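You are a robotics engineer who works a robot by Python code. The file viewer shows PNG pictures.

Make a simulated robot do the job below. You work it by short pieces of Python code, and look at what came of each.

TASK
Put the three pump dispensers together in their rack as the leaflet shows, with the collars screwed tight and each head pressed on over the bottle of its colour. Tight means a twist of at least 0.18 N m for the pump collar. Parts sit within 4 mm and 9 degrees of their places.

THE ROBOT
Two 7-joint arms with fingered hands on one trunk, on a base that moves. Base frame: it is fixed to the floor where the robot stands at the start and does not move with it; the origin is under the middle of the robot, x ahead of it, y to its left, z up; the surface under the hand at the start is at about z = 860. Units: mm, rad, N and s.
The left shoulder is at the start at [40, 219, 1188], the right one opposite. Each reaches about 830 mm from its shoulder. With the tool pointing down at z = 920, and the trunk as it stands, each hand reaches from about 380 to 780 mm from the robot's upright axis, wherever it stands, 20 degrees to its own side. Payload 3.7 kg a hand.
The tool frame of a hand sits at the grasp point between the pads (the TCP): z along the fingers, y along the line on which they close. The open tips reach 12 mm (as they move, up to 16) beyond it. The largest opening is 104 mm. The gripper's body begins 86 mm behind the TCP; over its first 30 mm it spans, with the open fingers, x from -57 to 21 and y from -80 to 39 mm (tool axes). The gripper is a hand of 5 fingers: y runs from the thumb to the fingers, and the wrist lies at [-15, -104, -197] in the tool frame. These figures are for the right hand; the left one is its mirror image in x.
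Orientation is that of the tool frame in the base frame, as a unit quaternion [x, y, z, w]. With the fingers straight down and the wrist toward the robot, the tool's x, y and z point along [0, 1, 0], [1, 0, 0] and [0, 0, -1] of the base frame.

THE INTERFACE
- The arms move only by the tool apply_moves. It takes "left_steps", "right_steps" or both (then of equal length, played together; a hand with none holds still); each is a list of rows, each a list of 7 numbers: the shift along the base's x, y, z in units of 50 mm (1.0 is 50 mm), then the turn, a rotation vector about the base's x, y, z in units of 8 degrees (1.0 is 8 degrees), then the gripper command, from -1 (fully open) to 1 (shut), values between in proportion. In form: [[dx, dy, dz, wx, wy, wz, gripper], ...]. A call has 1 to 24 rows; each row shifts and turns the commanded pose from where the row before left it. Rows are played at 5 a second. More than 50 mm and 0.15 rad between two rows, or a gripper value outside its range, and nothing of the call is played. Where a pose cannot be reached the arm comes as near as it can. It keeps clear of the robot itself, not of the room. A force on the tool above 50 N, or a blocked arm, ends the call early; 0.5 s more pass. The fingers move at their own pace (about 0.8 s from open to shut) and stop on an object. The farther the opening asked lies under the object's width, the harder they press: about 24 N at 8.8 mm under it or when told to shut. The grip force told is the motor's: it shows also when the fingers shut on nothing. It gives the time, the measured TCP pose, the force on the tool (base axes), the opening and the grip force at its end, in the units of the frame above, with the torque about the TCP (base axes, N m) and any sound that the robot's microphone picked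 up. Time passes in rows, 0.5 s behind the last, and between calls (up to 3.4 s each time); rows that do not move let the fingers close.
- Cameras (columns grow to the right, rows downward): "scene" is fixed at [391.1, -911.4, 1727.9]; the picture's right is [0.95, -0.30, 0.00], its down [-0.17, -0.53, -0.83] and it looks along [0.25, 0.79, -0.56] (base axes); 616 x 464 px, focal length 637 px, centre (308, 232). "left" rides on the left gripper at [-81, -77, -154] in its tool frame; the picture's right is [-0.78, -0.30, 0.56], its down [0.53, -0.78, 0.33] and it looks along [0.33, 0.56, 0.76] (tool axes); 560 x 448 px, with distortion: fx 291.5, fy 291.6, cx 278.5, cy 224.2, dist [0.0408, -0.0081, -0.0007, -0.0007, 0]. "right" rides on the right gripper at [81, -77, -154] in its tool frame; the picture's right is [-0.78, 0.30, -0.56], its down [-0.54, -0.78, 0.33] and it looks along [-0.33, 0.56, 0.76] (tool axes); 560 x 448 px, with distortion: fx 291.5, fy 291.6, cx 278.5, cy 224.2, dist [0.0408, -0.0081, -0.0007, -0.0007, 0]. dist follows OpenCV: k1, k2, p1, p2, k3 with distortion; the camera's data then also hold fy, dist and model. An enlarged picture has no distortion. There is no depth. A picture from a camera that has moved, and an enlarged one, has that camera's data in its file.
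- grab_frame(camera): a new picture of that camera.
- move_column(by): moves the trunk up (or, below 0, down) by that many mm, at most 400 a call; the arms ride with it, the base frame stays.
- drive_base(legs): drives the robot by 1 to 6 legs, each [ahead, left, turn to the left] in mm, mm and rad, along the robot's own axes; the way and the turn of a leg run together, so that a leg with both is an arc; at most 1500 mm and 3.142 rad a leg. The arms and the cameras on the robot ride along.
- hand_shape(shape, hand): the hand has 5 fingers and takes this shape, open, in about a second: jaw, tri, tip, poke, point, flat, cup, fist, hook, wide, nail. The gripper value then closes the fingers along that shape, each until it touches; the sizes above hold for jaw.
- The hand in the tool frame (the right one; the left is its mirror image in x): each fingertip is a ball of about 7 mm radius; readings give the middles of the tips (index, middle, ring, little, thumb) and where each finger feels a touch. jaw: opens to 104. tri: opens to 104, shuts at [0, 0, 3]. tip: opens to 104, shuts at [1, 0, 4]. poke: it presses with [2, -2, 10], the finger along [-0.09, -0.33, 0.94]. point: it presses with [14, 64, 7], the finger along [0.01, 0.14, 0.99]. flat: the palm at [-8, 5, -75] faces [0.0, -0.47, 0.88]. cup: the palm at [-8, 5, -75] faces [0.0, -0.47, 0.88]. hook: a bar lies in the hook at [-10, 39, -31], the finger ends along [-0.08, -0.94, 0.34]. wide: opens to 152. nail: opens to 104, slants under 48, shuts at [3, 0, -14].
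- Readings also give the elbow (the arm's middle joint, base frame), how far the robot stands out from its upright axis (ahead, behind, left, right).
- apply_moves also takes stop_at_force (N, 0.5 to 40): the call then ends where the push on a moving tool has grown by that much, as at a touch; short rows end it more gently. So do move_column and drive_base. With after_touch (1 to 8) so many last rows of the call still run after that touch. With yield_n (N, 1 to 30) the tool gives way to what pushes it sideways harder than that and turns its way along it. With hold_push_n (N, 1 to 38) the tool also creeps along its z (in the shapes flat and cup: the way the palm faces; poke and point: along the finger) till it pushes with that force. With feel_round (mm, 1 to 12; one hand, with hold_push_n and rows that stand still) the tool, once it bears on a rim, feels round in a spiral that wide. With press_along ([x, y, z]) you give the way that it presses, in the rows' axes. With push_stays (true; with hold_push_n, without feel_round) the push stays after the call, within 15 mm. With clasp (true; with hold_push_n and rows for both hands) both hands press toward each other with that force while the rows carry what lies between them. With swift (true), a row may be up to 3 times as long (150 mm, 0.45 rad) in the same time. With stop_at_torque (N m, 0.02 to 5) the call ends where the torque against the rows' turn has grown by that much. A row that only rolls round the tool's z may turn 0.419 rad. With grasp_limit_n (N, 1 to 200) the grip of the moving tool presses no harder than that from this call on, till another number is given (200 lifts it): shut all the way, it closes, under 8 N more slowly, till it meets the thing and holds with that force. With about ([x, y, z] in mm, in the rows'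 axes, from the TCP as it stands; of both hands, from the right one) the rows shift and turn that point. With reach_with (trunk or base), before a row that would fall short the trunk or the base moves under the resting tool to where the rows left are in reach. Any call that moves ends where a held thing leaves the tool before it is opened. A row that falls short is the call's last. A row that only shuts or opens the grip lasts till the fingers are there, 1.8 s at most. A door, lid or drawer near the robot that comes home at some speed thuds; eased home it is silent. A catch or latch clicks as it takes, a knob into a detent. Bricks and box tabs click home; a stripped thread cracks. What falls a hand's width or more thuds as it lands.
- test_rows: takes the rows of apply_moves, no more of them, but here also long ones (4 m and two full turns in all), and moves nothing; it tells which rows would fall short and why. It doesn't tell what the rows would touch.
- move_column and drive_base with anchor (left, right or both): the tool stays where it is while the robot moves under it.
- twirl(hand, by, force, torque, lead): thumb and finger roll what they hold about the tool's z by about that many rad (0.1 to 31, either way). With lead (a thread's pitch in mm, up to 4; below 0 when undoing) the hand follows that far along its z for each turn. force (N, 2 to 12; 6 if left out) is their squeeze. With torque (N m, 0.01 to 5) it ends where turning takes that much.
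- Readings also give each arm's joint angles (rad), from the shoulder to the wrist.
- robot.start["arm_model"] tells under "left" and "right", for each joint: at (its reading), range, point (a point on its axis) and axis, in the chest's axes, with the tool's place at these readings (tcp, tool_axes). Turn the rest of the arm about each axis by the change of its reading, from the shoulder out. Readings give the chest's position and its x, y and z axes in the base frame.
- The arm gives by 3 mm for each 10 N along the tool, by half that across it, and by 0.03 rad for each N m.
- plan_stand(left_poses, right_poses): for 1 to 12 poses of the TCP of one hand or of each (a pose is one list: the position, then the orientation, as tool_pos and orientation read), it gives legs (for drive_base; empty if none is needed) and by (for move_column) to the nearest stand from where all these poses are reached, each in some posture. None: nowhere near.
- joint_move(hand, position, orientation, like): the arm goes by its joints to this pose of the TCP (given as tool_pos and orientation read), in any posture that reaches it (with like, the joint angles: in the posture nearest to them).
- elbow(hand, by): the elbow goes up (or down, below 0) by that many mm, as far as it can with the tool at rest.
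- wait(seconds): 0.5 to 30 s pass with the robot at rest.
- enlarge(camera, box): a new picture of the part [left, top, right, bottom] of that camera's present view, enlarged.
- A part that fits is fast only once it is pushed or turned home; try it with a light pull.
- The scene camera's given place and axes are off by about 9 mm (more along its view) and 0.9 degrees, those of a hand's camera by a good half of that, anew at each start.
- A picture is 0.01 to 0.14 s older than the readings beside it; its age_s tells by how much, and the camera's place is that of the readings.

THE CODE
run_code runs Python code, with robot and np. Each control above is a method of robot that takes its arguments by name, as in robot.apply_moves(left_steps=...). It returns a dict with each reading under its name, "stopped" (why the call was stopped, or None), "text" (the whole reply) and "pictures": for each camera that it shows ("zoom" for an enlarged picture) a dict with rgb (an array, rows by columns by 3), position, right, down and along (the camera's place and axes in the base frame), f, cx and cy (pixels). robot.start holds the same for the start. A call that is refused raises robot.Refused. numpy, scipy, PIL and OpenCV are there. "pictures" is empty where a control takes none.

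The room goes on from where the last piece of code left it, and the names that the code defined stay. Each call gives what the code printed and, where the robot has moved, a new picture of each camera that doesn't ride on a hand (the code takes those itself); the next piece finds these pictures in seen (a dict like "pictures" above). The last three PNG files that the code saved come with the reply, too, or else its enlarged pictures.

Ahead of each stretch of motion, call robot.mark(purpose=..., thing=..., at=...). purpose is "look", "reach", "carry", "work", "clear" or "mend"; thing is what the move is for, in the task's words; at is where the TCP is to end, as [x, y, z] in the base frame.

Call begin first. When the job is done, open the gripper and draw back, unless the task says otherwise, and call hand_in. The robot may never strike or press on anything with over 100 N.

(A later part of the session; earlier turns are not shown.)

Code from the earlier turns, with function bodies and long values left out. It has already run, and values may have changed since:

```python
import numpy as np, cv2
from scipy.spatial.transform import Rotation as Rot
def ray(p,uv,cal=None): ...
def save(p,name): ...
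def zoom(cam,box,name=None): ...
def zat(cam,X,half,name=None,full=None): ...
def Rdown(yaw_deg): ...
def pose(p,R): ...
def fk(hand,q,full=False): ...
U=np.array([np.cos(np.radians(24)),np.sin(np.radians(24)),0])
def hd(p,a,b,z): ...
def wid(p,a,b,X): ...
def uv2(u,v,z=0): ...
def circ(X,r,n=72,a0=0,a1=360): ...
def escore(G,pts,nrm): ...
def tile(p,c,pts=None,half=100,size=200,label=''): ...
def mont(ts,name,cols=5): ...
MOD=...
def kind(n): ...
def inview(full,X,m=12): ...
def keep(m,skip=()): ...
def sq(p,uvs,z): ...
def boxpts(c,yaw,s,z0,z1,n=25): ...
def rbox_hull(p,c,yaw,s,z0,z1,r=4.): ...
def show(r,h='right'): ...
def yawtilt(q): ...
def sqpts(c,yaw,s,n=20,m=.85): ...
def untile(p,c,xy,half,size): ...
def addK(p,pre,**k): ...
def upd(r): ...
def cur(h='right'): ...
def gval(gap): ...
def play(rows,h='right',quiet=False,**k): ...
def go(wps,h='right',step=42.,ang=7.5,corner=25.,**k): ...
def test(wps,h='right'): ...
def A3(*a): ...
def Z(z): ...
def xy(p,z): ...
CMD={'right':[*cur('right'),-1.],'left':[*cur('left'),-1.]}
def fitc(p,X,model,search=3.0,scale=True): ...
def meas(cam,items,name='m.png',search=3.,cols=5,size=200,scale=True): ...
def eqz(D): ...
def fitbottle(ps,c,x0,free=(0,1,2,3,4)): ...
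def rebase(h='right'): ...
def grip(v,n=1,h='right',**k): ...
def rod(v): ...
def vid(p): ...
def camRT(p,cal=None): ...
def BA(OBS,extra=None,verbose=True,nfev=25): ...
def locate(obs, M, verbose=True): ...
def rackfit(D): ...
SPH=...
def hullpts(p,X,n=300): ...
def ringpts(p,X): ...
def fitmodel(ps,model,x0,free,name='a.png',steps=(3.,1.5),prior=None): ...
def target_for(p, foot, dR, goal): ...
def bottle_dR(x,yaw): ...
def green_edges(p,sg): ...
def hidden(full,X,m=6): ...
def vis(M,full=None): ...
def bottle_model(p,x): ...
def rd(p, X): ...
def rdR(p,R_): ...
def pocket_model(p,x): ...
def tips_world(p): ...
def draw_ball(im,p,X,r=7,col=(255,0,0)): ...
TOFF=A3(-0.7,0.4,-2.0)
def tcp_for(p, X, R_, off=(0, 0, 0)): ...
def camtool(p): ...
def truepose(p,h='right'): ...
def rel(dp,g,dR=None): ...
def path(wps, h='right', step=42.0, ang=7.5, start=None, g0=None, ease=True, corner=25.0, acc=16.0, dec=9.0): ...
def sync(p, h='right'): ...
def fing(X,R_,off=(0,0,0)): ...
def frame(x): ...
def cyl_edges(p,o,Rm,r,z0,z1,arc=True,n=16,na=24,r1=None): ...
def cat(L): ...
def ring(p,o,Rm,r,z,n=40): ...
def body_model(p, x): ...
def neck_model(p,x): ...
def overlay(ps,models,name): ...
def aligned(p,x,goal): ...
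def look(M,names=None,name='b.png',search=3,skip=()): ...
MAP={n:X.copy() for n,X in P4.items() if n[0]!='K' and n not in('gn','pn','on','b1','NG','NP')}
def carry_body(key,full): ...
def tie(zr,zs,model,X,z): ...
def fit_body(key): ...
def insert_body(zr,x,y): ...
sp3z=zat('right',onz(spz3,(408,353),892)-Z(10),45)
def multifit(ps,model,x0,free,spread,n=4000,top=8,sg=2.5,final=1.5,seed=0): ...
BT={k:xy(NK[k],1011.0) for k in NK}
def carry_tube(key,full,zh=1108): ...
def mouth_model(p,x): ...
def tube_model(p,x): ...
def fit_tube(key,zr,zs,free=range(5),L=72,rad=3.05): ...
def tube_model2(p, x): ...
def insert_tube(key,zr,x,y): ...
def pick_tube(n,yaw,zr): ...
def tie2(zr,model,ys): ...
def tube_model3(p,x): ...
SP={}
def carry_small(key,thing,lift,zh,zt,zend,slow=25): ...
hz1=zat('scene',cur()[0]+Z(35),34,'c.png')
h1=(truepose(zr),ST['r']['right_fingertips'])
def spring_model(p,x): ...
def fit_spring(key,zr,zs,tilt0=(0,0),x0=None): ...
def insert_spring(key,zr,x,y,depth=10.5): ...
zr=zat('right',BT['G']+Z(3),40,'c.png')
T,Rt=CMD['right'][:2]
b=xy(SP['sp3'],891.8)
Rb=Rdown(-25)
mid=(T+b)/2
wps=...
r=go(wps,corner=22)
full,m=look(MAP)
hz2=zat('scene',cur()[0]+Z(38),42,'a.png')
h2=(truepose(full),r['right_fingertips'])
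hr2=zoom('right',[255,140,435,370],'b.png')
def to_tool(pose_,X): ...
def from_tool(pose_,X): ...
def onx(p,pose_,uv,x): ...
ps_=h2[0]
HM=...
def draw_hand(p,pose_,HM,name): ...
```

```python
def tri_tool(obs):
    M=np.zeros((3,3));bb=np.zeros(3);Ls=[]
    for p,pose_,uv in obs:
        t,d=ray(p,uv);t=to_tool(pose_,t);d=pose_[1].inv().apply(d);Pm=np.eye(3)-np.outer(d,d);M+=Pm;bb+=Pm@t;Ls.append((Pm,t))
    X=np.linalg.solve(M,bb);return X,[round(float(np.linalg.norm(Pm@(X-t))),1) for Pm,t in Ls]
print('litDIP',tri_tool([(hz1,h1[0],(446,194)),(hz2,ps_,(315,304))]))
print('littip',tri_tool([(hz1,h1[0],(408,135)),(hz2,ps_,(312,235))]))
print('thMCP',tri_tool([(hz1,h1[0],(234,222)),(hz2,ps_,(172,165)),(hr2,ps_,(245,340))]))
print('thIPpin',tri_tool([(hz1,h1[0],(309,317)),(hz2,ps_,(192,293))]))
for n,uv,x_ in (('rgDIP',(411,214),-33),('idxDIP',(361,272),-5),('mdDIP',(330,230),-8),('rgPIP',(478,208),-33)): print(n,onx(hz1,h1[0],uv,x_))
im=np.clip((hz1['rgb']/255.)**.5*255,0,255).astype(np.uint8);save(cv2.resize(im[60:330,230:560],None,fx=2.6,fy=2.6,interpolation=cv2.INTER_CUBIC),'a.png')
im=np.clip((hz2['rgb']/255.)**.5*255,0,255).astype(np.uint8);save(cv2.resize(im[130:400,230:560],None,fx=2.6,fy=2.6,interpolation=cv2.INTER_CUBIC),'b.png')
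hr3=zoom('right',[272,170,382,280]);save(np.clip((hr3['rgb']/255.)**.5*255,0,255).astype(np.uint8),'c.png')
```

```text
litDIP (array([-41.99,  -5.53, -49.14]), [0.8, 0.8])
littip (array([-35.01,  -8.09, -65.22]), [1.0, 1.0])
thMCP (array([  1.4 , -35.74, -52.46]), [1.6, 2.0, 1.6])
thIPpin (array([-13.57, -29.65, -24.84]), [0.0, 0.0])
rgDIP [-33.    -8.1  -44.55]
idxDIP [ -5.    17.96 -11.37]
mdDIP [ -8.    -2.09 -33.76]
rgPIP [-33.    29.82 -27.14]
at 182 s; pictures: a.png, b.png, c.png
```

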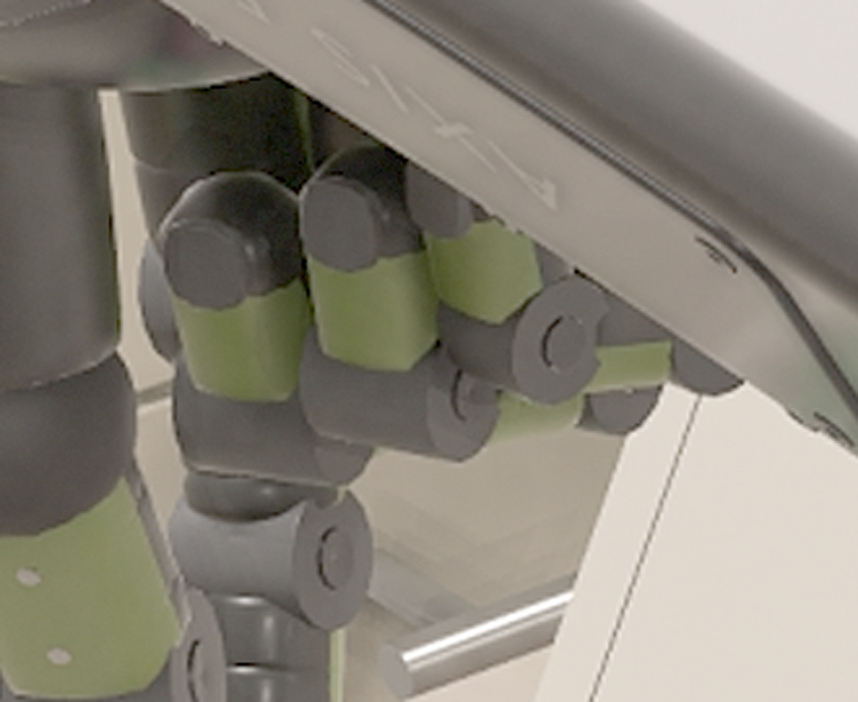

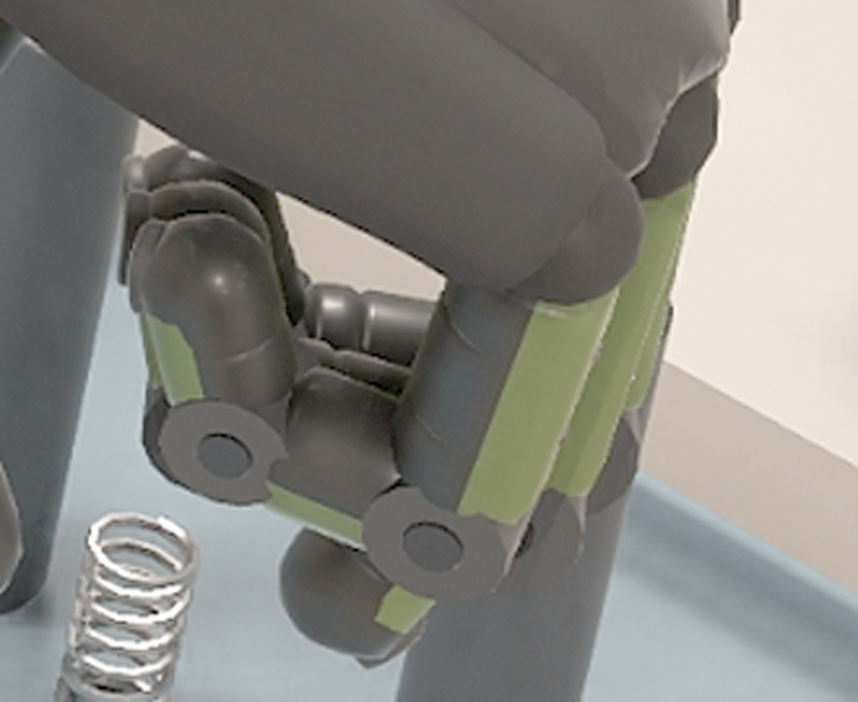

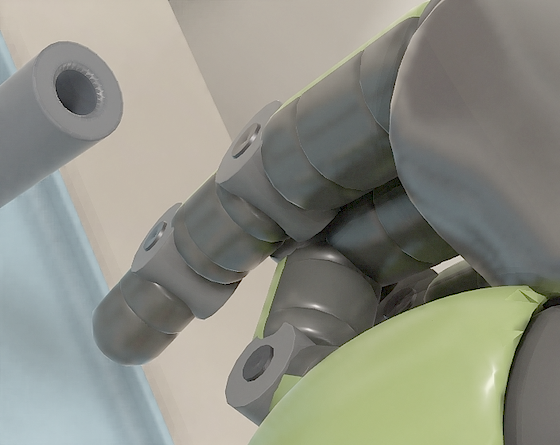

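```python
def handmodel(gap=24):
    k=(gap-24)/2
    it=A3(0,19.5+k,4);idp=A3(2.5,25+.8*k,-12);ipp=A3(5.5,32+.45*k,-36)
    tt=A3(0,-20-k,2.5);tip_=A3(0,-30-.8*k,-19);tm=A3(1.4,-36-.45*k,-52)
    return {'th1':(tt,tip_,8.3),'th2':(tip_,tm,10),'th3':(tm+[0,-1,-10],(2,-45,-90),14.5),
     'ix1':(it,idp,7.4),'ix2':(idp,ipp,8.2),'ix3':(ipp,(9,28,-75),9.5),
     'md1':((-8,-3,-48.7),(-8,0,-33),7.8),'md2':((-8,0,-33),(-9,25,-31),8.2),'md3':((-9,25,-31),(-9,29,-76),9),
     'rg1':((-25,-7,-55),(-25,-5,-40.5),7.5),'rg2':((-25,-5,-40.5),(-26,19,-37),8),'rg3':((-26,19,-37),(-26,25,-77),9),
     'lt1':((-36,-8,-62),(-36.5,-5.5,-48),7),'lt2':((-36.5,-5.5,-48),(-40,14.5,-42),7.3),'lt3':((-40,14.5,-42),(-43,20,-75),8.3),
     'pa1':((10,24,-84),(-43,17,-82),13),'pa2':((10,24,-84),(6,-45,-125),16),'pa3':((-43,17,-82),(-40,-45,-120),15),'pa4':((81,-77,-154),(20,-100,-170),28)}
HM=handmodel(24)
draw_hand(hz2,ps_,HM,'a.png');draw_hand(hr2,ps_,HM,'b.png');draw_hand(hz1,h1[0],handmodel(10),'c.png')
def samples(HM):
    X=[];Rr_=[];N=[]
    for n,(a,b_,r_) in HM.items():
        for t in np.linspace(0,1,8): X.append(np.array(a)*(1-t)+np.array(b_)*t);Rr_.append(r_);N.append(n)
    return np.array(X),np.array(Rr_),N
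OBST={n:(MAP[n],8.6 if n[0]=='v' else 13.9) for n in('v1','v2','v3','u1','u2','u3')}
def clear(F,R_,S,detail=False):
    # F: origin of the finger frame in the map
    X=F+R_.apply(S[0]);best=[]
    for n,(c,rad) in OBST.items():
        dr=np.hypot(*(X[:,:2]-c[:2]).T)-rad;dz=X[:,2]-c[2]
        d=np.where((dr>0)&(dz>0),np.hypot(dr,dz),np.maximum(dr,dz))-S[1];i=d.argmin();best.append((d[i],n,S[2][i]))
    d=X[:,2]-867.3-S[1];i=d.argmin();best.append((d[i],'tray',S[2][i]));best.sort()
    return best[:3] if detail else best[0][0]
def Rlean(yaw,al,be):
    # al: lean back toward the wrist (deg), be: lean toward the index side (+x)
    return Rdown(yaw)*Rot.from_euler('y',-be,degrees=True)*Rot.from_euler('x',-al,degrees=True)
print(Rlean(0,0,30).apply([0,0,-1]),Rlean(0,20,0).apply([0,0,-1]))
S20=samples(handmodel(21));G0=A3(0.4,-1.5,3.4)
c3=xy(SP['sp3'],887.5);print('sp3',clear(c3-Rdown(-25).apply(G0),Rdown(-25),S20,True))
c2=xy(SP['sp2'],888);res=[]
for yaw in range(-60,71,5):
    for al in range(-20,26,5):
        for be in range(-40,61,5):
            R_=Rlean(yaw,al,be);res.append((clear(c2-R_.apply(G0),R_,S20),yaw,al,be))
res.sort(reverse=True)
for r_ in res[:12]:print(r_)
print('al=0');
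for r_ in [q for q in res if q[2]==0][:14]:R_=Rlean(*r_[1:]);print(r_,[(round(a,1),b_,c) for a,b_,c in clear(c2-R_.apply(G0),R_,S20,True)])
```

```text
[0.   0.5  0.87] [-0.34  0.    0.94]
sp3 [(np.float64(12.11655395876872), 'v3', 'ix3'), (np.float64(12.200000000000022), 'tray', 'ix1'), (np.float64(13.918789799187802), 'u3', 'th1')]
(np.float64(7.263269653733033), -25, 20, 10)
(np.float64(6.306828644122062), -15, 20, 5)
(np.float64(6.046919396917749), -30, 25, 5)
(np.float64(6.031166558741074), -10, 25, 0)
(np.float64(6.031166558741074), -15, 25, 0)
(np.float64(6.031166558741074), -20, 25, 0)
(np.float64(6.031166558741074), -25, 25, 0)
(np.float64(6.027446714871658), -5, 25, 0)
(np.float64(6.02053959568941), -25, 25, -5)
(np.float64(5.929350328041446), -20, 20, 5)
(np.float64(5.834330168486476), -20, 25, -5)
(np.float64(5.78804658735844), -30, 20, 10)
al=0
(np.float64(1.5093771387582722), 30, 0, 20) [(np.float64(1.5), 'v3', 'lt2'), (np.float64(1.8), 'v2', 'ix3'), (np.float64(12.9), 'tray', 'ix1')]
(np.float64(-0.027824329385877533), 35, 0, 20) [(np.float64(-0.0), 'v2', 'ix3'), (np.float64(2.8), 'v3', 'lt2'), (np.float64(12.9), 'tray', 'ix1')]
(np.float64(-0.17212811111992554), 30, 0, 25) [(np.float64(-0.2), 'v2', 'md1'), (np.float64(6.0), 'v3', 'lt3'), (np.float64(12.9), 'tray', 'ix1')]
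(np.float64(-0.552677102805335), 35, 0, 25) [(np.float64(-0.6), 'v2', 'md2'), (np.float64(7.9), 'v3', 'lt2'), (np.float64(12.9), 'tray', 'ix1')]
(np.float64(-0.6985408705079772), 25, 0, 20) [(np.float64(-0.7), 'v3', 'lt3'), (np.float64(2.2), 'v2', 'md1'), (np.float64(12.9), 'tray', 'ix1')]
(np.float64(-1.2013249370332515), 25, 0, 25) [(np.float64(-1.2), 'v2', 'md1'), (np.float64(4.1), 'v3', 'lt3'), (np.float64(12.9), 'tray', 'ix1')]
(np.float64(-1.28749857771715), -55, 0, -40) [(np.float64(-1.3), 'v2', 'th1'), (np.float64(-0.9), 'v3', 'ix2'), (np.float64(3.6), 'u3', 'lt3')]
(np.float64(-1.581768629921874), -25, 0, 25) [(np.float64(-1.6), 'v2', 'md1'), (np.float64(-1.0), 'v3', 'rg3'), (np.float64(12.9), 'tray', 'ix1')]
(np.float64(-1.5822520324553437), -55, 0, -35) [(np.float64(-1.6), 'v3', 'ix2'), (np.float64(-1.3), 'v2', 'th1'), (np.float64(8.3), 'u3', 'lt3')]
(np.float64(-1.7431265696214293), 40, 0, 20) [(np.float64(-1.7), 'v2', 'ix3'), (np.float64(3.8), 'v3', 'lt2'), (np.float64(12.9), 'tray', 'ix1')]
(np.float64(-1.9289891584479033), 65, 0, -20) [(np.float64(-1.9), 'v2', 'ix1'), (np.float64(-1.9), 'v3', 'rg2'), (np.float64(12.6), 'tray', 'ix1')]
(np.float64(-2.1181434615751966), 20, 0, 25) [(np.float64(-2.1), 'v2', 'md1'), (np.float64(2.3), 'v3', 'lt3'), (np.float64(12.9), 'tray', 'ix1')]
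(np.float64(-2.234189861089261), 40, 0, 15) [(np.float64(-2.2), 'v2', 'ix3'), (np.float64(-1.3), 'v3', 'lt2'), (np.float64(12.8), 'tray', 'ix1')]
(np.float64(-2.2775560284248266), 35, 0, 15) [(np.float64(-2.3), 'v3', 'lt2'), (np.float64(-0.3), 'v2', 'ix3'), (np.float64(12.8), 'tray', 'ix1')]
at 182 s; pictures: a.png, b.png, c.png
```

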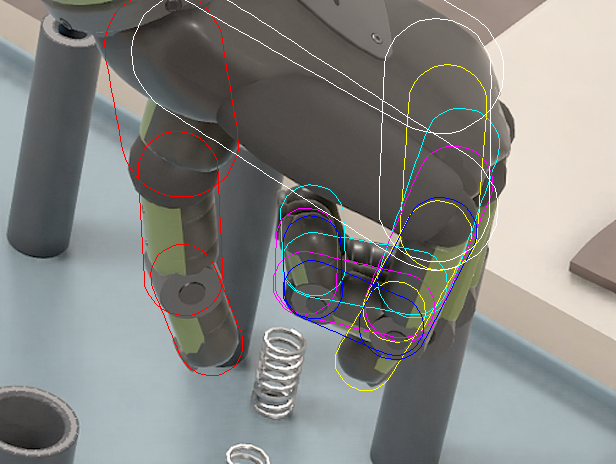

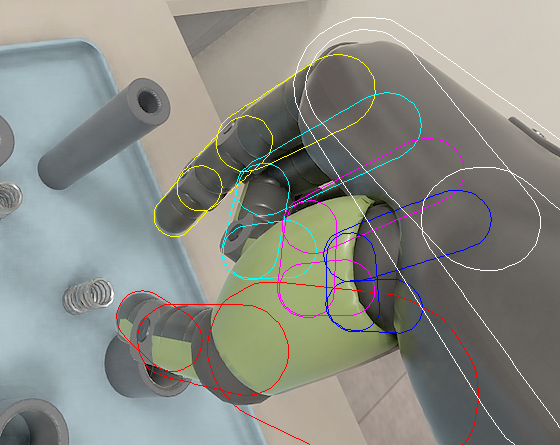

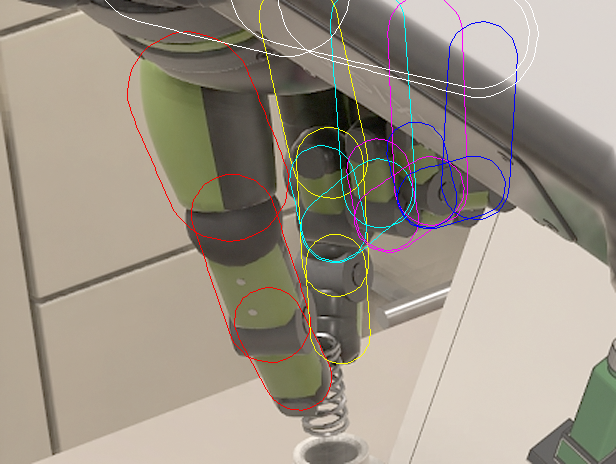

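```python
full,m=look(MAP);zr=zat('right',b-Z(8),35)
x=fitmodel([zr,sp3z],spring_model,[b[0],b[1],867.4,0,0,5.8,24.5],(0,1),name='a.png');print(x)
b=xy(x,891.8);old=CMD['right'][0].copy();sync(full);print(CMD['right'][0]-old)
CMD['right'][0]=CMD['right'][0]*.6+old*.4
T=fing(b-Z(4.4),Rb,G0);print(T)
r=go([(T+Z(16),Rb,gval(23),12),(T,Rb,gval(22),9)],corner=4)
full,m=look(MAP);e=T-truepose(full)[0];print(e)
zat('right',b-Z(8),35,'c.png')
```

```text
view corr [-0.4   0.23 -0.22] [ 0.   -0.    0.01] res {'u2': 0.04, 'v1': 0.03}
[ 990.05 -148.12  867.4     0.      0.      5.8    24.5 ]
[ 3.94 -1.66 -1.44]
[ 991.17 -148.31  888.8 ]
t 184.4 stop None pos [991.1, -147.0, 889.8] yaw -24.9 tilt 0.16 F [0.4, -0.6, 0.0] M [0.0, 0.02, 0.04] gap 20.4 0.0
[ 0.   -0.89 -0.39]
at 184 s; pictures: scene, a.png, b.png, c.png
```

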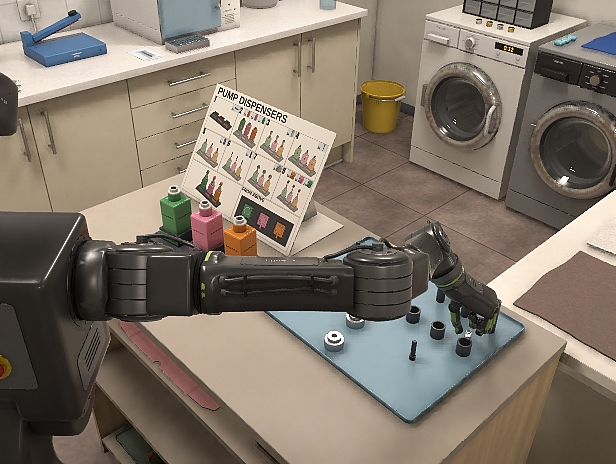

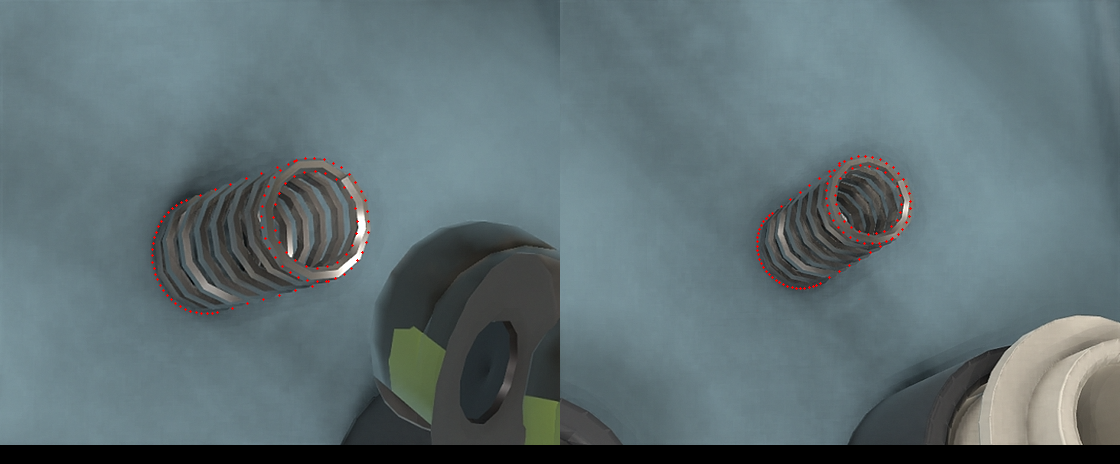

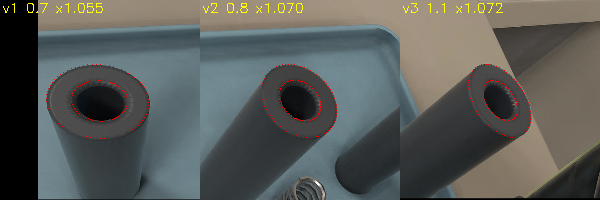

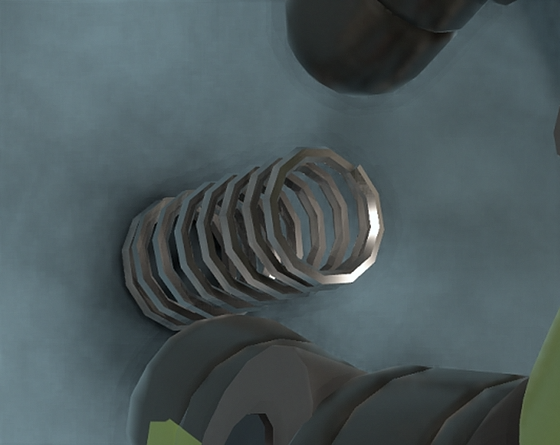

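```python
MOD['v']=[(8.85,0),(4.9,0)]
full,m=look(MAP);zr=zat('right',b-Z(8),35)
x=fitmodel([zr],spring_model,[b[0],b[1],867.4,0,0,5.8,24.5],(0,1),name='c.png');q=to_tool(truepose(zr),xy(x,887.4));print(x,q)
e=truepose(zr)[1].apply(q-G0);print(e)
assert np.linalg.norm(e)<2.5
r=play(([rel(e,gval(17))] if np.linalg.norm(e)>.9 else [])+[rel((0,0,0),1)],grasp_limit_n=4);print(r['right_touch'],r['right_fingertips'])
assert r['right_touch'][0] is not None and r['right_touch'][4] is not None
carry_small('P','spring',85,1038,1058,1020)
zr=zat('right',BT['P']+Z(12),40);zs=zat('scene',BT['P']+Z(14),19)
x,y=fit_spring('P',zr,zs);ys=fitmodel([zs],mouth_model,y,(0,1),name=None);print(ys)
```

```text
view corr [ 0.68 -0.44  0.51] [-0.04 -0.02  0.16] res {'v1': 0.17, 'v2': 0.05, 'v3': 0.26}
[ 990.22 -148.64  867.4     0.      0.      5.8    24.5 ] [-0.69 -1.55  4.3 ]
[-0.51 -0.97 -0.9 ]
t 185.9 stop None pos [990.6, -148.8, 888.1] yaw -24.9 tilt 0.16 F [-0.6, 0.4, -0.1] M [0.0, 0.04, 0.01] gap 1.7 4.1
[[1.3, 5.6, 5.4], None, None, None, [0.5, -6.5, 2.9]] [[0.8, 9.1, 5.2], [-8.1, -4.3, -50.8], [-25.2, -6.2, -60.8], [-36.0, -7.9, -65.0], [-0.4, -12.1, 3.1]]
t 191.5 stop None pos [562.4, 272.7, 1041.5] yaw 52.1 tilt 0.11 F [0.3, 0.2, -0.5] M [0.0, -0.03, 0.0] gap 1.7 4.8
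[[1.3, 5.4, 5.6], None, None, None, [1.7, -7.7, 2.4]] [1.395, 0.785, -1.176, 1.841, -2.26, 1.681, -1.909]
tie [ 563.95  274.28 1011.  ] [ 0.96 -1.17  0.  ]
[ 562.29  273.25 1039.98]
spring [ 560.86  271.82 1018.94   -1.97    0.71    5.8    24.5 ]
[ 564.17  273.97 1011.  ]
at 192 s; pictures: scene, b.png, c.png, a.png
```

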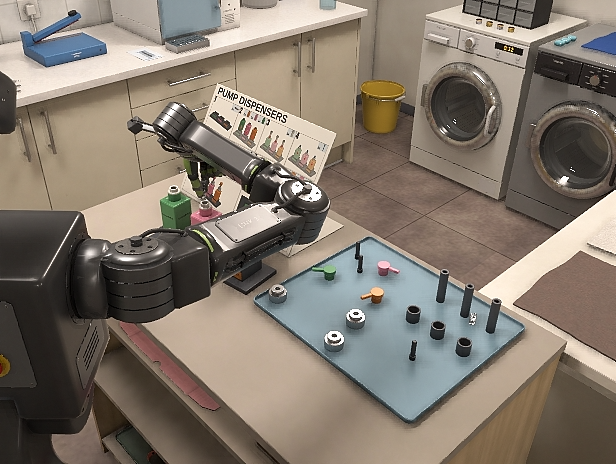

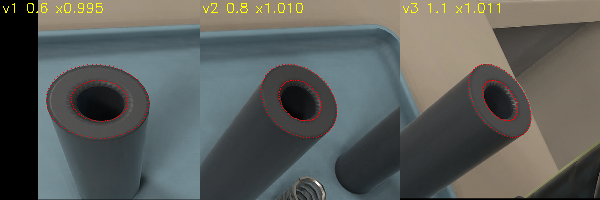

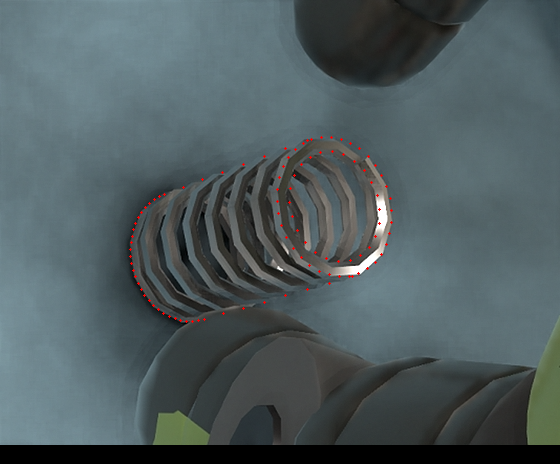

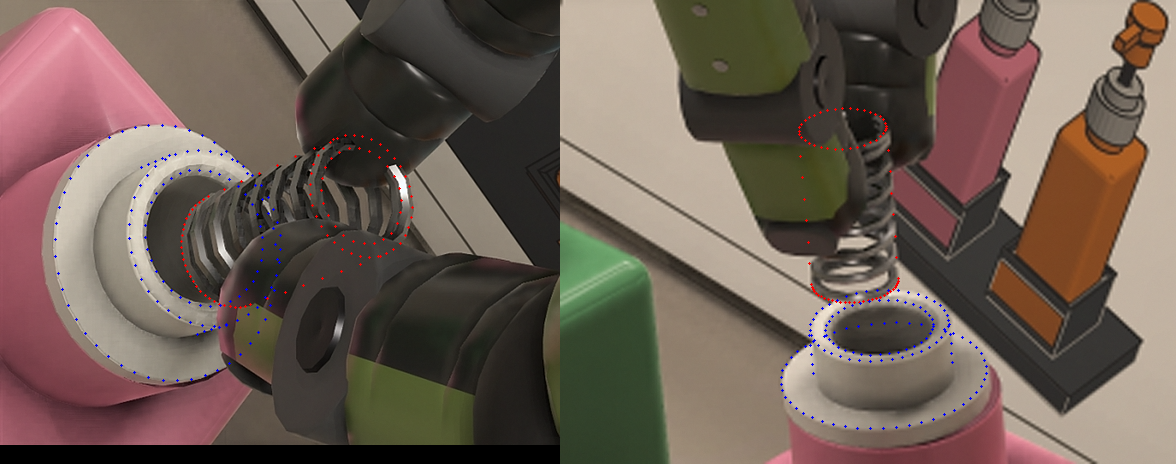

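```python
zr=insert_spring('P',zr,x,y+[-0.4,-0.3,0])
```

```text
[ 564.72  274.68 1035.09]
t 193.8 stop None pos [564.9, 275.9, 1020.8] yaw 51.9 tilt 2.18 F [-0.7, -0.2, -0.5] M [-0.01, 0.02, 0.0] gap 0.0 3.8
[[0.8, 3.6, 5.1], None, None, None, [0.8, -7.5, 4.0]]
[ 564.31  275.39 1020.51]
at 194 s; pictures: scene, a.png, b.png
```

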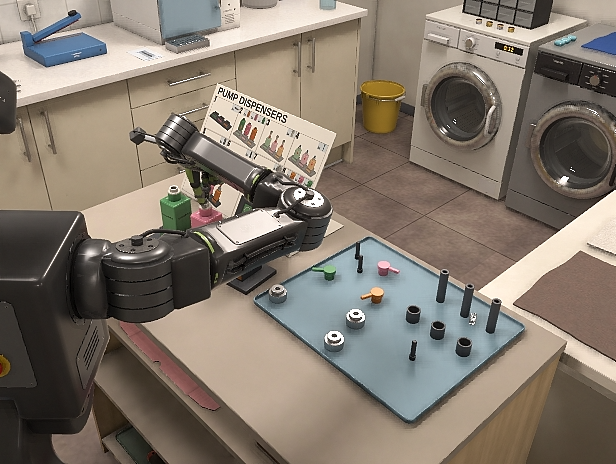

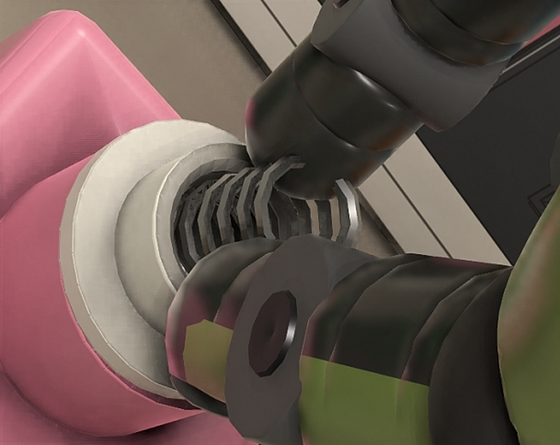

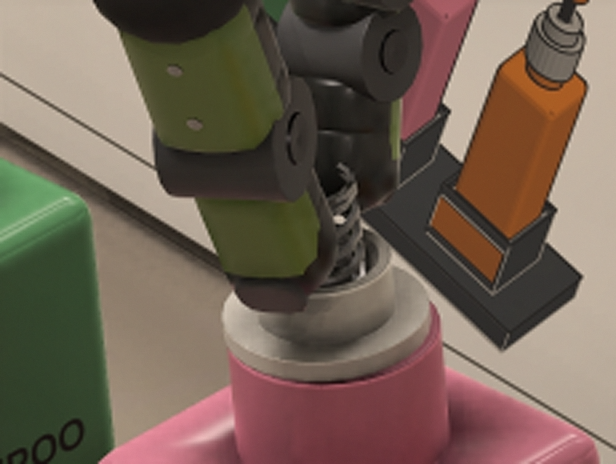

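```python
robot.mark(purpose='clear',thing='spring',at=list(cur()[0]+Z(35)))
r=grip(gval(24))
zr=zat('right',BT['P']+Z(3),40,'c.png')
OBST={n:(MAP[n],8.9 if n[0]=='v' else 13.9) for n in('v1','v2','v3','u1','u2','u3')}
res=[]
for al in (10,13,16,19,22):
    best=[]
    for yaw in range(-40,20,3):
        for be in range(-4,26,2):
            R_=Rlean(yaw,al,be);c2=xy(SP['sp2'],886.5);best.append((round(clear(c2-R_.apply(G0),R_,S20),1),yaw,al,be))
    best.sort(reverse=True);print(best[:5])
    R_=Rlean(*best[0][1:]);print('   ',[(round(a,1),b_,c) for a,b_,c in clear(c2-R_.apply(G0),R_,S20,True)])
```

```text
t 195.2 stop None pos [564.5, 276.3, 1021.1] yaw 52.2 tilt 2.29 F [0.0, 0.4, -0.2] M [0.01, 0.02, 0.02] gap 25.7 0.0
[(np.float64(2.5), -25, 10, 14), (np.float64(2.4), -25, 10, 12), (np.float64(2.2), -28, 10, 12), (np.float64(2.1), -28, 10, 14), (np.float64(1.9), -25, 10, 10)]
    [(np.float64(2.5), 'v3', 'rg3'), (np.float64(2.6), 'v2', 'md1'), (np.float64(9.0), 'tray', 'th1')]
[(np.float64(4.3), -25, 13, 12), (np.float64(3.9), -22, 13, 12), (np.float64(3.8), -22, 13, 10), (np.float64(3.6), -28, 13, 12), (np.float64(3.5), -7, 13, 18)]
    [(np.float64(4.3), 'v2', 'md1'), (np.float64(4.4), 'v3', 'md3'), (np.float64(8.1), 'tray', 'th1')]
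[(np.float64(5.6), -22, 16, 10), (np.float64(5.4), -19, 16, 12), (np.float64(5.4), -22, 16, 12), (np.float64(5.1), -16, 16, 14), (np.float64(5.1), -19, 16, 10)]
    [(np.float64(5.6), 'v3', 'md3'), (np.float64(7.1), 'v2', 'md1'), (np.float64(7.2), 'tray', 'th1')]
[(np.float64(6.4), -25, 19, 10), (np.float64(6.3), -19, 19, 8), (np.float64(6.3), -22, 19, 10), (np.float64(6.2), -22, 19, 8), (np.float64(6.0), -25, 19, 8)]
    [(np.float64(6.4), 'tray', 'th1'), (np.float64(6.8), 'v3', 'md3'), (np.float64(6.9), 'v2', 'md1')]
[(np.float64(5.5), -28, 22, 8), (np.float64(5.5), -31, 22, 10), (np.float64(5.5), -31, 22, 8), (np.float64(5.4), -10, 22, 2), (np.float64(5.4), -13, 22, 2)]
    [(np.float64(5.5), 'tray', 'th1'), (np.float64(6.2), 'v2', 'ix3'), (np.float64(6.3), 'v3', 'ix1')]
at 195 s; pictures: scene, c.png
```

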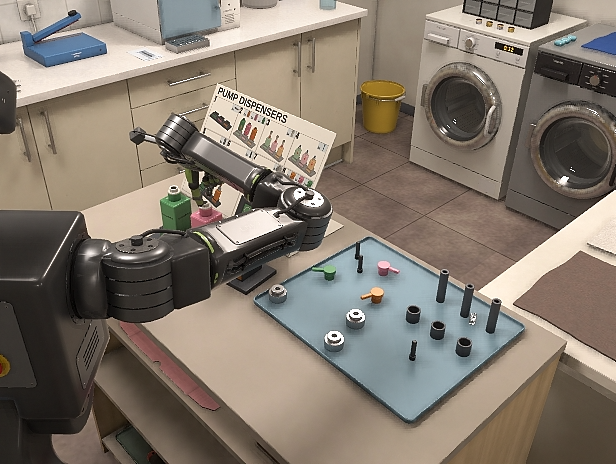

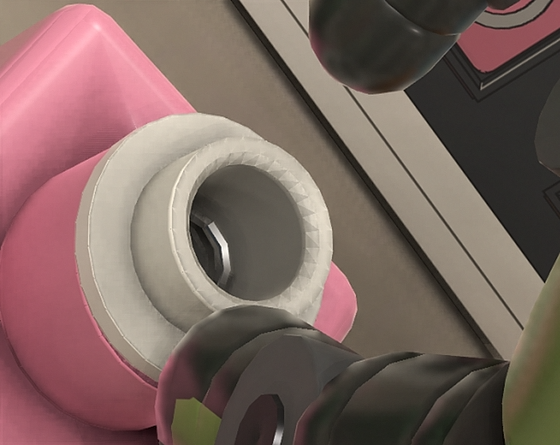

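```python
Rb=Rlean(-22,15,11);c2=xy(SP['sp2'],886.5);F0=c2-Rb.apply(G0);S23=samples(handmodel(23))
print(clear(F0,Rb,S23,True))
def spring_clear(F,R_,S):
    X=F+R_.apply(S[0]);dr=np.hypot(*(X[:,:2]-c2[:2]).T)-6;dz=X[:,2]-891.8
    return (np.where((dr>0)&(dz>0),np.hypot(dr,dz),np.maximum(dr,dz))-S[1]).min()
for nm,d in (('vertical',A3(0,0,1)),('tool',Rb.apply([0,0,-1])),('back.15',A3(-.14,.0,1)),('back.3',A3(-.28,.0,1)),('b',A3(-.2,-.06,1))):
    d=d/d[2];print(nm,d,[round(clear(F0+d*s,Rb,S23),1) for s in range(0,81,8)],[round(spring_clear(F0+d*s,Rb,S23),1) for s in range(0,25,4)])
```

```text
[(np.float64(5.33651368346011), 'v3', 'rg3'), (np.float64(6.101188925295687), 'v2', 'md1'), (np.float64(7.256536156803303), 'tray', 'th1')]
vertical [0. 0. 1.] [np.float64(5.3), np.float64(5.3), np.float64(5.6), np.float64(6.8), np.float64(6.8), np.float64(6.8), np.float64(6.8), np.float64(7.3), np.float64(8.7), np.float64(11.9), np.float64(17.2)] [np.float64(3.4), np.float64(3.4), np.float64(3.4), np.float64(3.7), np.float64(5.3), np.float64(7.8), np.float64(10.7)]
tool [-0.18  0.28  1.  ] [np.float64(5.3), np.float64(5.0), np.float64(4.7), np.float64(4.2), np.float64(6.4), np.float64(6.6), np.float64(6.7), np.float64(5.2), np.float64(7.5), np.float64(13.3), np.float64(19.5)] [np.float64(3.4), np.float64(4.4), np.float64(5.5), np.float64(6.9), np.float64(9.3), np.float64(12.2), np.float64(15.5)]
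back.15 [-0.14  0.    1.  ] [np.float64(5.3), np.float64(6.0), np.float64(6.4), np.float64(7.7), np.float64(8.1), np.float64(8.5), np.float64(9.0), np.float64(9.9), np.float64(13.5), np.float64(17.7), np.float64(22.7)] [np.float64(3.4), np.float64(3.9), np.float64(4.4), np.float64(5.3), np.float64(7.2), np.float64(9.8), np.float64(12.9)]
back.3 [-0.28  0.    1.  ] [np.float64(5.3), np.float64(6.4), np.float64(7.5), np.float64(9.0), np.float64(10.0), np.float64(11.2), np.float64(12.6), np.float64(14.3), np.float64(18.3), np.float64(24.0), np.float64(29.8)] [np.float64(3.4), np.float64(4.4), np.float64(5.5), np.float64(6.9), np.float64(9.1), np.float64(12.0), np.float64(15.3)]
b [-0.2  -0.06  1.  ] [np.float64(5.3), np.float64(5.7), np.float64(6.0), np.float64(6.9), np.float64(7.1), np.float64(7.5), np.float64(8.0), np.float64(8.9), np.float64(12.9), np.float64(18.8), np.float64(25.7)] [np.float64(3.4), np.float64(4.0), np.float64(4.7), np.float64(5.8), np.float64(7.8), np.float64(10.5), np.float64(13.6)]
at 195 s; pictures: none, as the robot has not moved
```

```python
sync(zr);T,Rt=CMD['right'][:2];dA=A3(-.28,0,1);TG=fing(c2,Rb,G0)
wps=[(xy(T,1052),Rt,gval(24)),(A3(690,100,1052),Rdown(28),gval(23)),(TG+dA*125+[-25,12,0],Rb,gval(22)),(TG+dA*58,Rb,gval(22),14)]
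test(wps+[(TG,Rb,0)])
robot.mark(purpose='reach',thing='spring',at=list(TG))
r=go(wps,corner=22);print(r['right_fingertips'],r['right_joint angles'])
full,m=look(MAP);save(full,'c.png');print(truepose(full)[0]-CMD['right'][0],np.degrees((truepose(full)[1]*Rb.inv()).as_rotvec()))
hz=zat('scene',c2+Z(50),42);draw_hand(hz,truepose(full),handmodel(22),'a.png')
```

```text
every row is in reach
right fingertips at the last pose, as now bent (base frame): [[1045.0, -116.0, 890.0], [1011.0, -103.0, 935.0], [1001.0, -114.0, 947.0], [995.0, -122.0, 952.0], [1007.0, -103.0, 880.0]]
t 200.8 stop None pos [1010.5, -107.4, 947.4] yaw -19.1 tilt 18.80 F [-0.1, 0.0, 0.3] M [0.0, 0.03, 0.05] gap 19.2 0.0
[[-0.2, 18.8, 3.5], [-8.7, -3.7, -46.3], [-24.6, -6.9, -55.1], [-37.0, -7.8, -62.8], [0.5, -19.1, 2.4]] [0.997, 1.508, -1.21, 1.299, -2.482, 1.442, -1.649]
view corr [ 1.85 -1.58  1.13] [ 0.   -0.11  0.05] res {'u2': 0.21, 'v1': 0.04, 'v2': 0.17}
[3.3  0.24 1.66] [-0.33  0.07 -0.16]
at 201 s; pictures: scene, b.png, c.png, a.png
```

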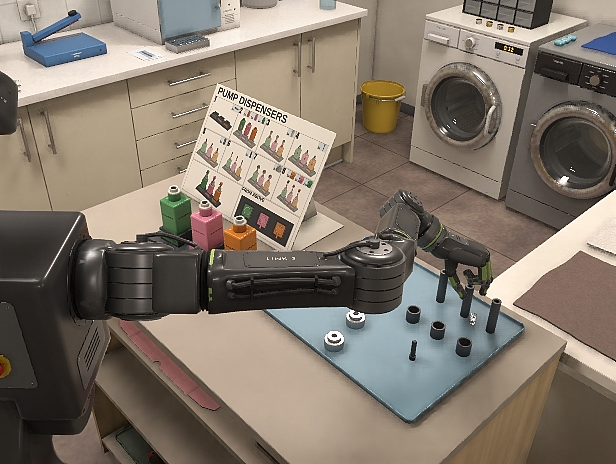

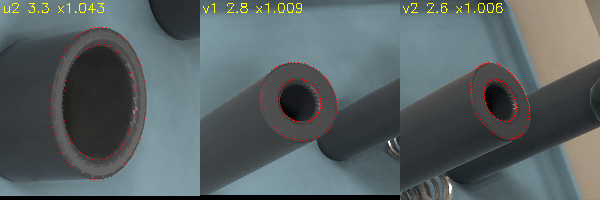

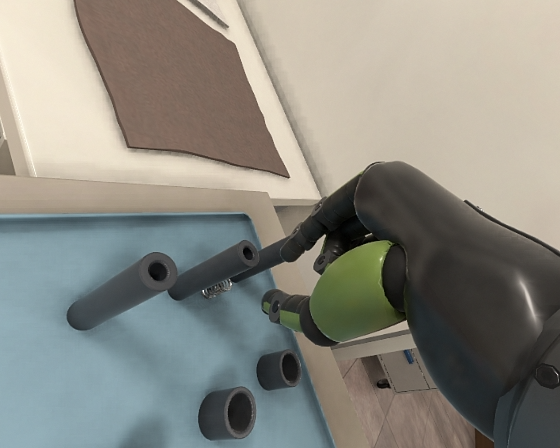

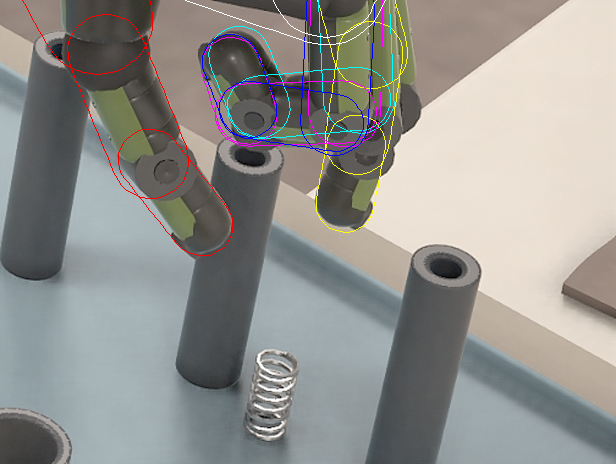

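```python
pz=truepose(full)
hk=zat('scene',from_tool(pz,(-15,15,-35)),20)
save(np.clip((hk['rgb']/255.)**.5*255,0,255).astype(np.uint8),'b.png');draw_hand(hk,pz,handmodel(22),'a.png')
```

```text
at 201 s; pictures: b.png, a.png
```

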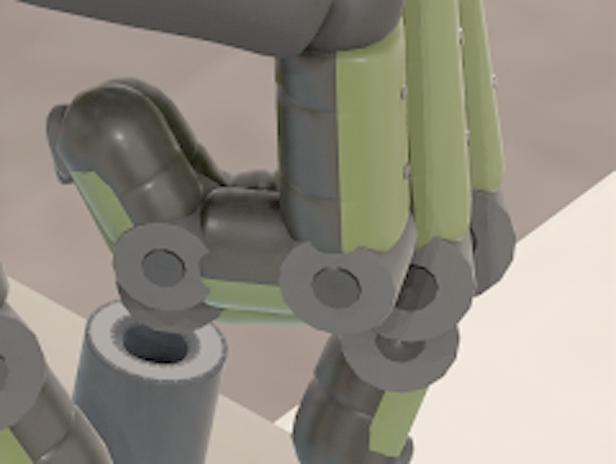

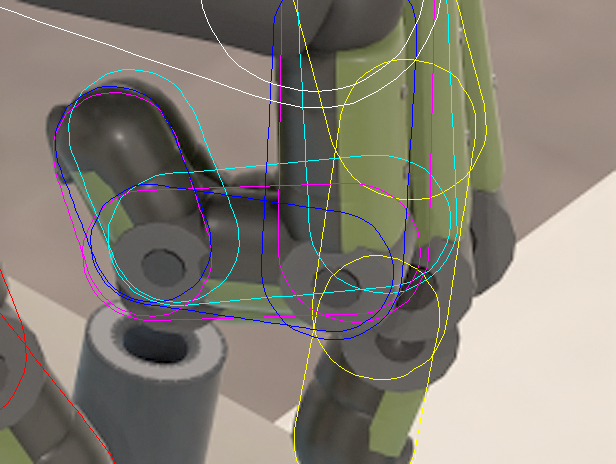

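```python
for n,uv,x_ in (('litPIP',(338,288),-46.5),('rgPIP',(415,290),-33.5),('mdPIP',(458,243),-16.5),('litDIP',(164,267),-42.5),('rgDIP',(172,283),-32),('ixDIP',(401,340),-5),('mdprox',(478,60),-9),('rgprox',(440,60),-27)): print(n,onx(hk,pz,uv,x_))
print(tri_tool([(hk,pz,(415,290)),(hz1,h1[0],(230+622/2.6,60+395/2.6))]), tri_tool([(hk,pz,(338,288)),(hz2,ps_,(396,340))]))
```

```text
litPIP [-46.5   14.26 -43.04]
rgPIP [-33.5   24.68 -33.92]
mdPIP [-16.5   32.65 -30.08]
litDIP [-42.5   -5.06 -47.81]
rgDIP [-32.    -3.43 -39.87]
ixDIP [ -5.    25.53 -11.91]
mdprox [ -9.    39.18 -50.45]
rgprox [-27.    32.4  -60.63]
(array([-32.47,  24.3 , -31.02]), [2.2, 2.2]) (array([-47.52,  14.14, -43.58]), [0.0, 0.0])
at 201 s; pictures: none, as the robot has not moved
```

```python
_hm=handmodel
def handmodel(gap=24):
    H=_hm(gap);mp=(-9,32.8,-30);rp=(-26.3,25,-33.5)
    H.update({'md2':((-8,3,-32),mp,8.2),'md1':((-8,-3,-48.7),(-8,3,-32),7.8),'md3':(mp,(-9,33,-76),8.8),'rg1':((-25,-7,-55),(-25,-3,-39.5),7.5),'rg2':((-25,-3,-39.5),rp,8),'rg3':(rp,(-26,28,-77),8.6)})
    return H
draw_hand(hk,pz,handmodel(22),'a.png');draw_hand(hr2,ps_,handmodel(24),'b.png')
S20=samples(handmodel(21));S23=samples(handmodel(22))
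for al in (15,18,21,24,27):
    best=[]
    for yaw in range(-40,26,3):
        for be in range(-4,30,2):
            R_=Rlean(yaw,al,be);best.append((round(clear(c2-R_.apply(G0),R_,S20),1),yaw,al,be))
    best.sort(reverse=True);print(best[:5])
    R_=Rlean(*best[0][1:]);print('   ',[(round(a,1),b_,c) for a,b_,c in clear(c2-R_.apply(G0),R_,S20,True)])
print(clear(F0,Rb,S20,True))
```

```text
[(np.float64(1.7), -7, 15, 20), (np.float64(1.4), -10, 15, 20), (np.float64(1.3), -7, 15, 22), (np.float64(0.9), -4, 15, 22), (np.float64(0.9), -13, 15, 20)]
    [(np.float64(1.7), 'v3', 'rg3'), (np.float64(2.1), 'v2', 'ix3'), (np.float64(7.7), 'tray', 'th1')]
[(np.float64(2.3), -25, 18, 14), (np.float64(2.3), -28, 18, 14), (np.float64(2.2), -25, 18, 12), (np.float64(2.0), -16, 18, 18), (np.float64(1.9), -19, 18, 18)]
    [(np.float64(2.3), 'v3', 'rg3'), (np.float64(3.3), 'v2', 'md1'), (np.float64(6.7), 'tray', 'th1')]
[(np.float64(4.1), -25, 21, 14), (np.float64(4.0), -25, 21, 12), (np.float64(3.6), -22, 21, 12), (np.float64(3.5), -22, 21, 10), (np.float64(3.2), -22, 21, 14)]
    [(np.float64(4.1), 'v2', 'md1'), (np.float64(4.5), 'v3', 'rg3'), (np.float64(5.9), 'tray', 'th1')]
[(np.float64(3.9), -31, 24, 12), (np.float64(3.6), -28, 24, 10), (np.float64(3.4), -25, 24, 8), (np.float64(3.4), -31, 24, 10), (np.float64(3.4), -34, 24, 12)]
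    [(np.float64(3.9), 'v2', 'ix3'), (np.float64(4.3), 'v3', 'md3'), (np.float64(5.0), 'tray', 'th1')]
[(np.float64(3.9), -34, 27, 6), (np.float64(3.8), -37, 27, 8), (np.float64(3.7), -37, 27, 6), (np.float64(3.5), -37, 27, 4), (np.float64(3.4), -13, 27, 2)]
    [(np.float64(3.9), 'v3', 'md3'), (np.float64(3.9), 'v2', 'ix3'), (np.float64(4.1), 'tray', 'th1')]
[(np.float64(-0.9901602872960567), 'v3', 'rg3'), (np.float64(6.101188925295687), 'v2', 'md1'), (np.float64(7.510599967069947), 'tray', 'th1')]
at 201 s; pictures: a.png, b.png
```

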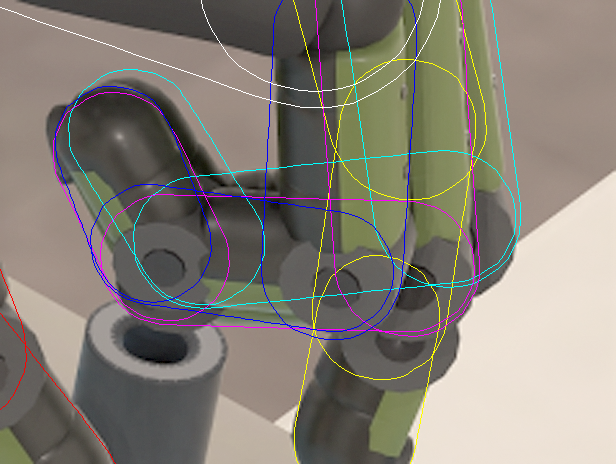

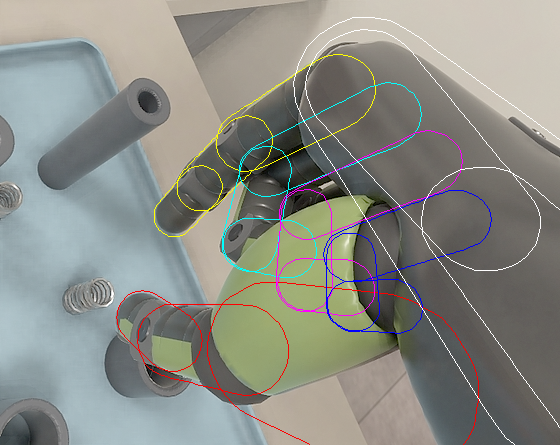

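```python
Rb=Rlean(-25,21,13);c2=xy(SP['sp2'],885.8);F0=c2-Rb.apply(G0);TG=fing(c2,Rb,G0);print(clear(F0,Rb,S20,True))
for d in (A3(-.28,0,1),A3(-.28,.08,1),A3(-.4,.05,1)):print(d,[round(clear(F0+d*s,Rb,S23),1) for s in range(0,65,6)],[round(spring_clear(F0+d*s,Rb,S23),1) for s in range(0,25,4)])
dA=A3(-.33,.04,1)
old=CMD['right'][0].copy();sync(full);CMD['right'][0]=CMD['right'][0]*.6+old*.4
r=go([(TG+dA*38,Rb,gval(22),9),(TG+dA*20,Rb,gval(22),6)],corner=3,stop_at_force=4)
full,m=look(MAP);save(full,'c.png');pz=truepose(full);print(pz[0]-CMD['right'][0],np.degrees((pz[1]*Rb.inv()).as_rotvec()))
print(clear(from_tool(pz,(0,0,0)),pz[1],S23,True))
hz=zat('scene',c2+Z(35),32);draw_hand(hz,pz,handmodel(22),'a.png')
```

```text
[(np.float64(4.050782255088492), 'v2', 'ix3'), (np.float64(4.489346945477468), 'v3', 'rg3'), (np.float64(5.172556922659123), 'tray', 'th1')]
[-0.28  0.    1.  ] [np.float64(4.1), np.float64(5.0), np.float64(5.5), np.float64(6.9), np.float64(9.5), np.float64(10.3), np.float64(11.2), np.float64(12.2), np.float64(13.3), np.float64(14.6), np.float64(17.1)] [np.float64(2.4), np.float64(3.5), np.float64(4.6), np.float64(5.7), np.float64(7.5), np.float64(10.0), np.float64(13.1)]
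[-0.28  0.08  1.  ] [np.float64(4.1), np.float64(5.5), np.float64(6.3), np.float64(7.1), np.float64(7.8), np.float64(9.9), np.float64(10.2), np.float64(10.8), np.float64(12.2), np.float64(13.3), np.float64(14.6)] [np.float64(2.4), np.float64(3.6), np.float64(4.8), np.float64(5.9), np.float64(7.8), np.float64(10.4), np.float64(13.6)]
[-0.4   0.05  1.  ] [np.float64(4.1), np.float64(5.2), np.float64(6.4), np.float64(7.9), np.float64(8.8), np.float64(8.9), np.float64(9.5), np.float64(10.5), np.float64(12.6), np.float64(14.3), np.float64(16.4)] [np.float64(2.4), np.float64(4.0), np.float64(5.6), np.float64(7.2), np.float64(9.4), np.float64(12.3), np.float64(15.7)]
t 202.9 stop None pos [1016.7, -107.0, 907.5] yaw -20.0 tilt 24.36 F [0.0, 0.4, -0.3] M [0.01, 0.03, 0.0] gap 19.2 0.1
view corr [ 0.8  -0.66 -0.13] [ 0.01 -0.05  0.09] res {'u2': 0.14, 'v1': 0.11}
[ 0.64 -0.57  0.73] [ 0.22 -0.01  0.13]
[(np.float64(8.301060887711941), 'v3', 'md3'), (np.float64(8.985388874313099), 'v2', 'md2'), (np.float64(25.745665204387546), 'tray', 'th1')]
at 203 s; pictures: scene, b.png, c.png, a.png
```

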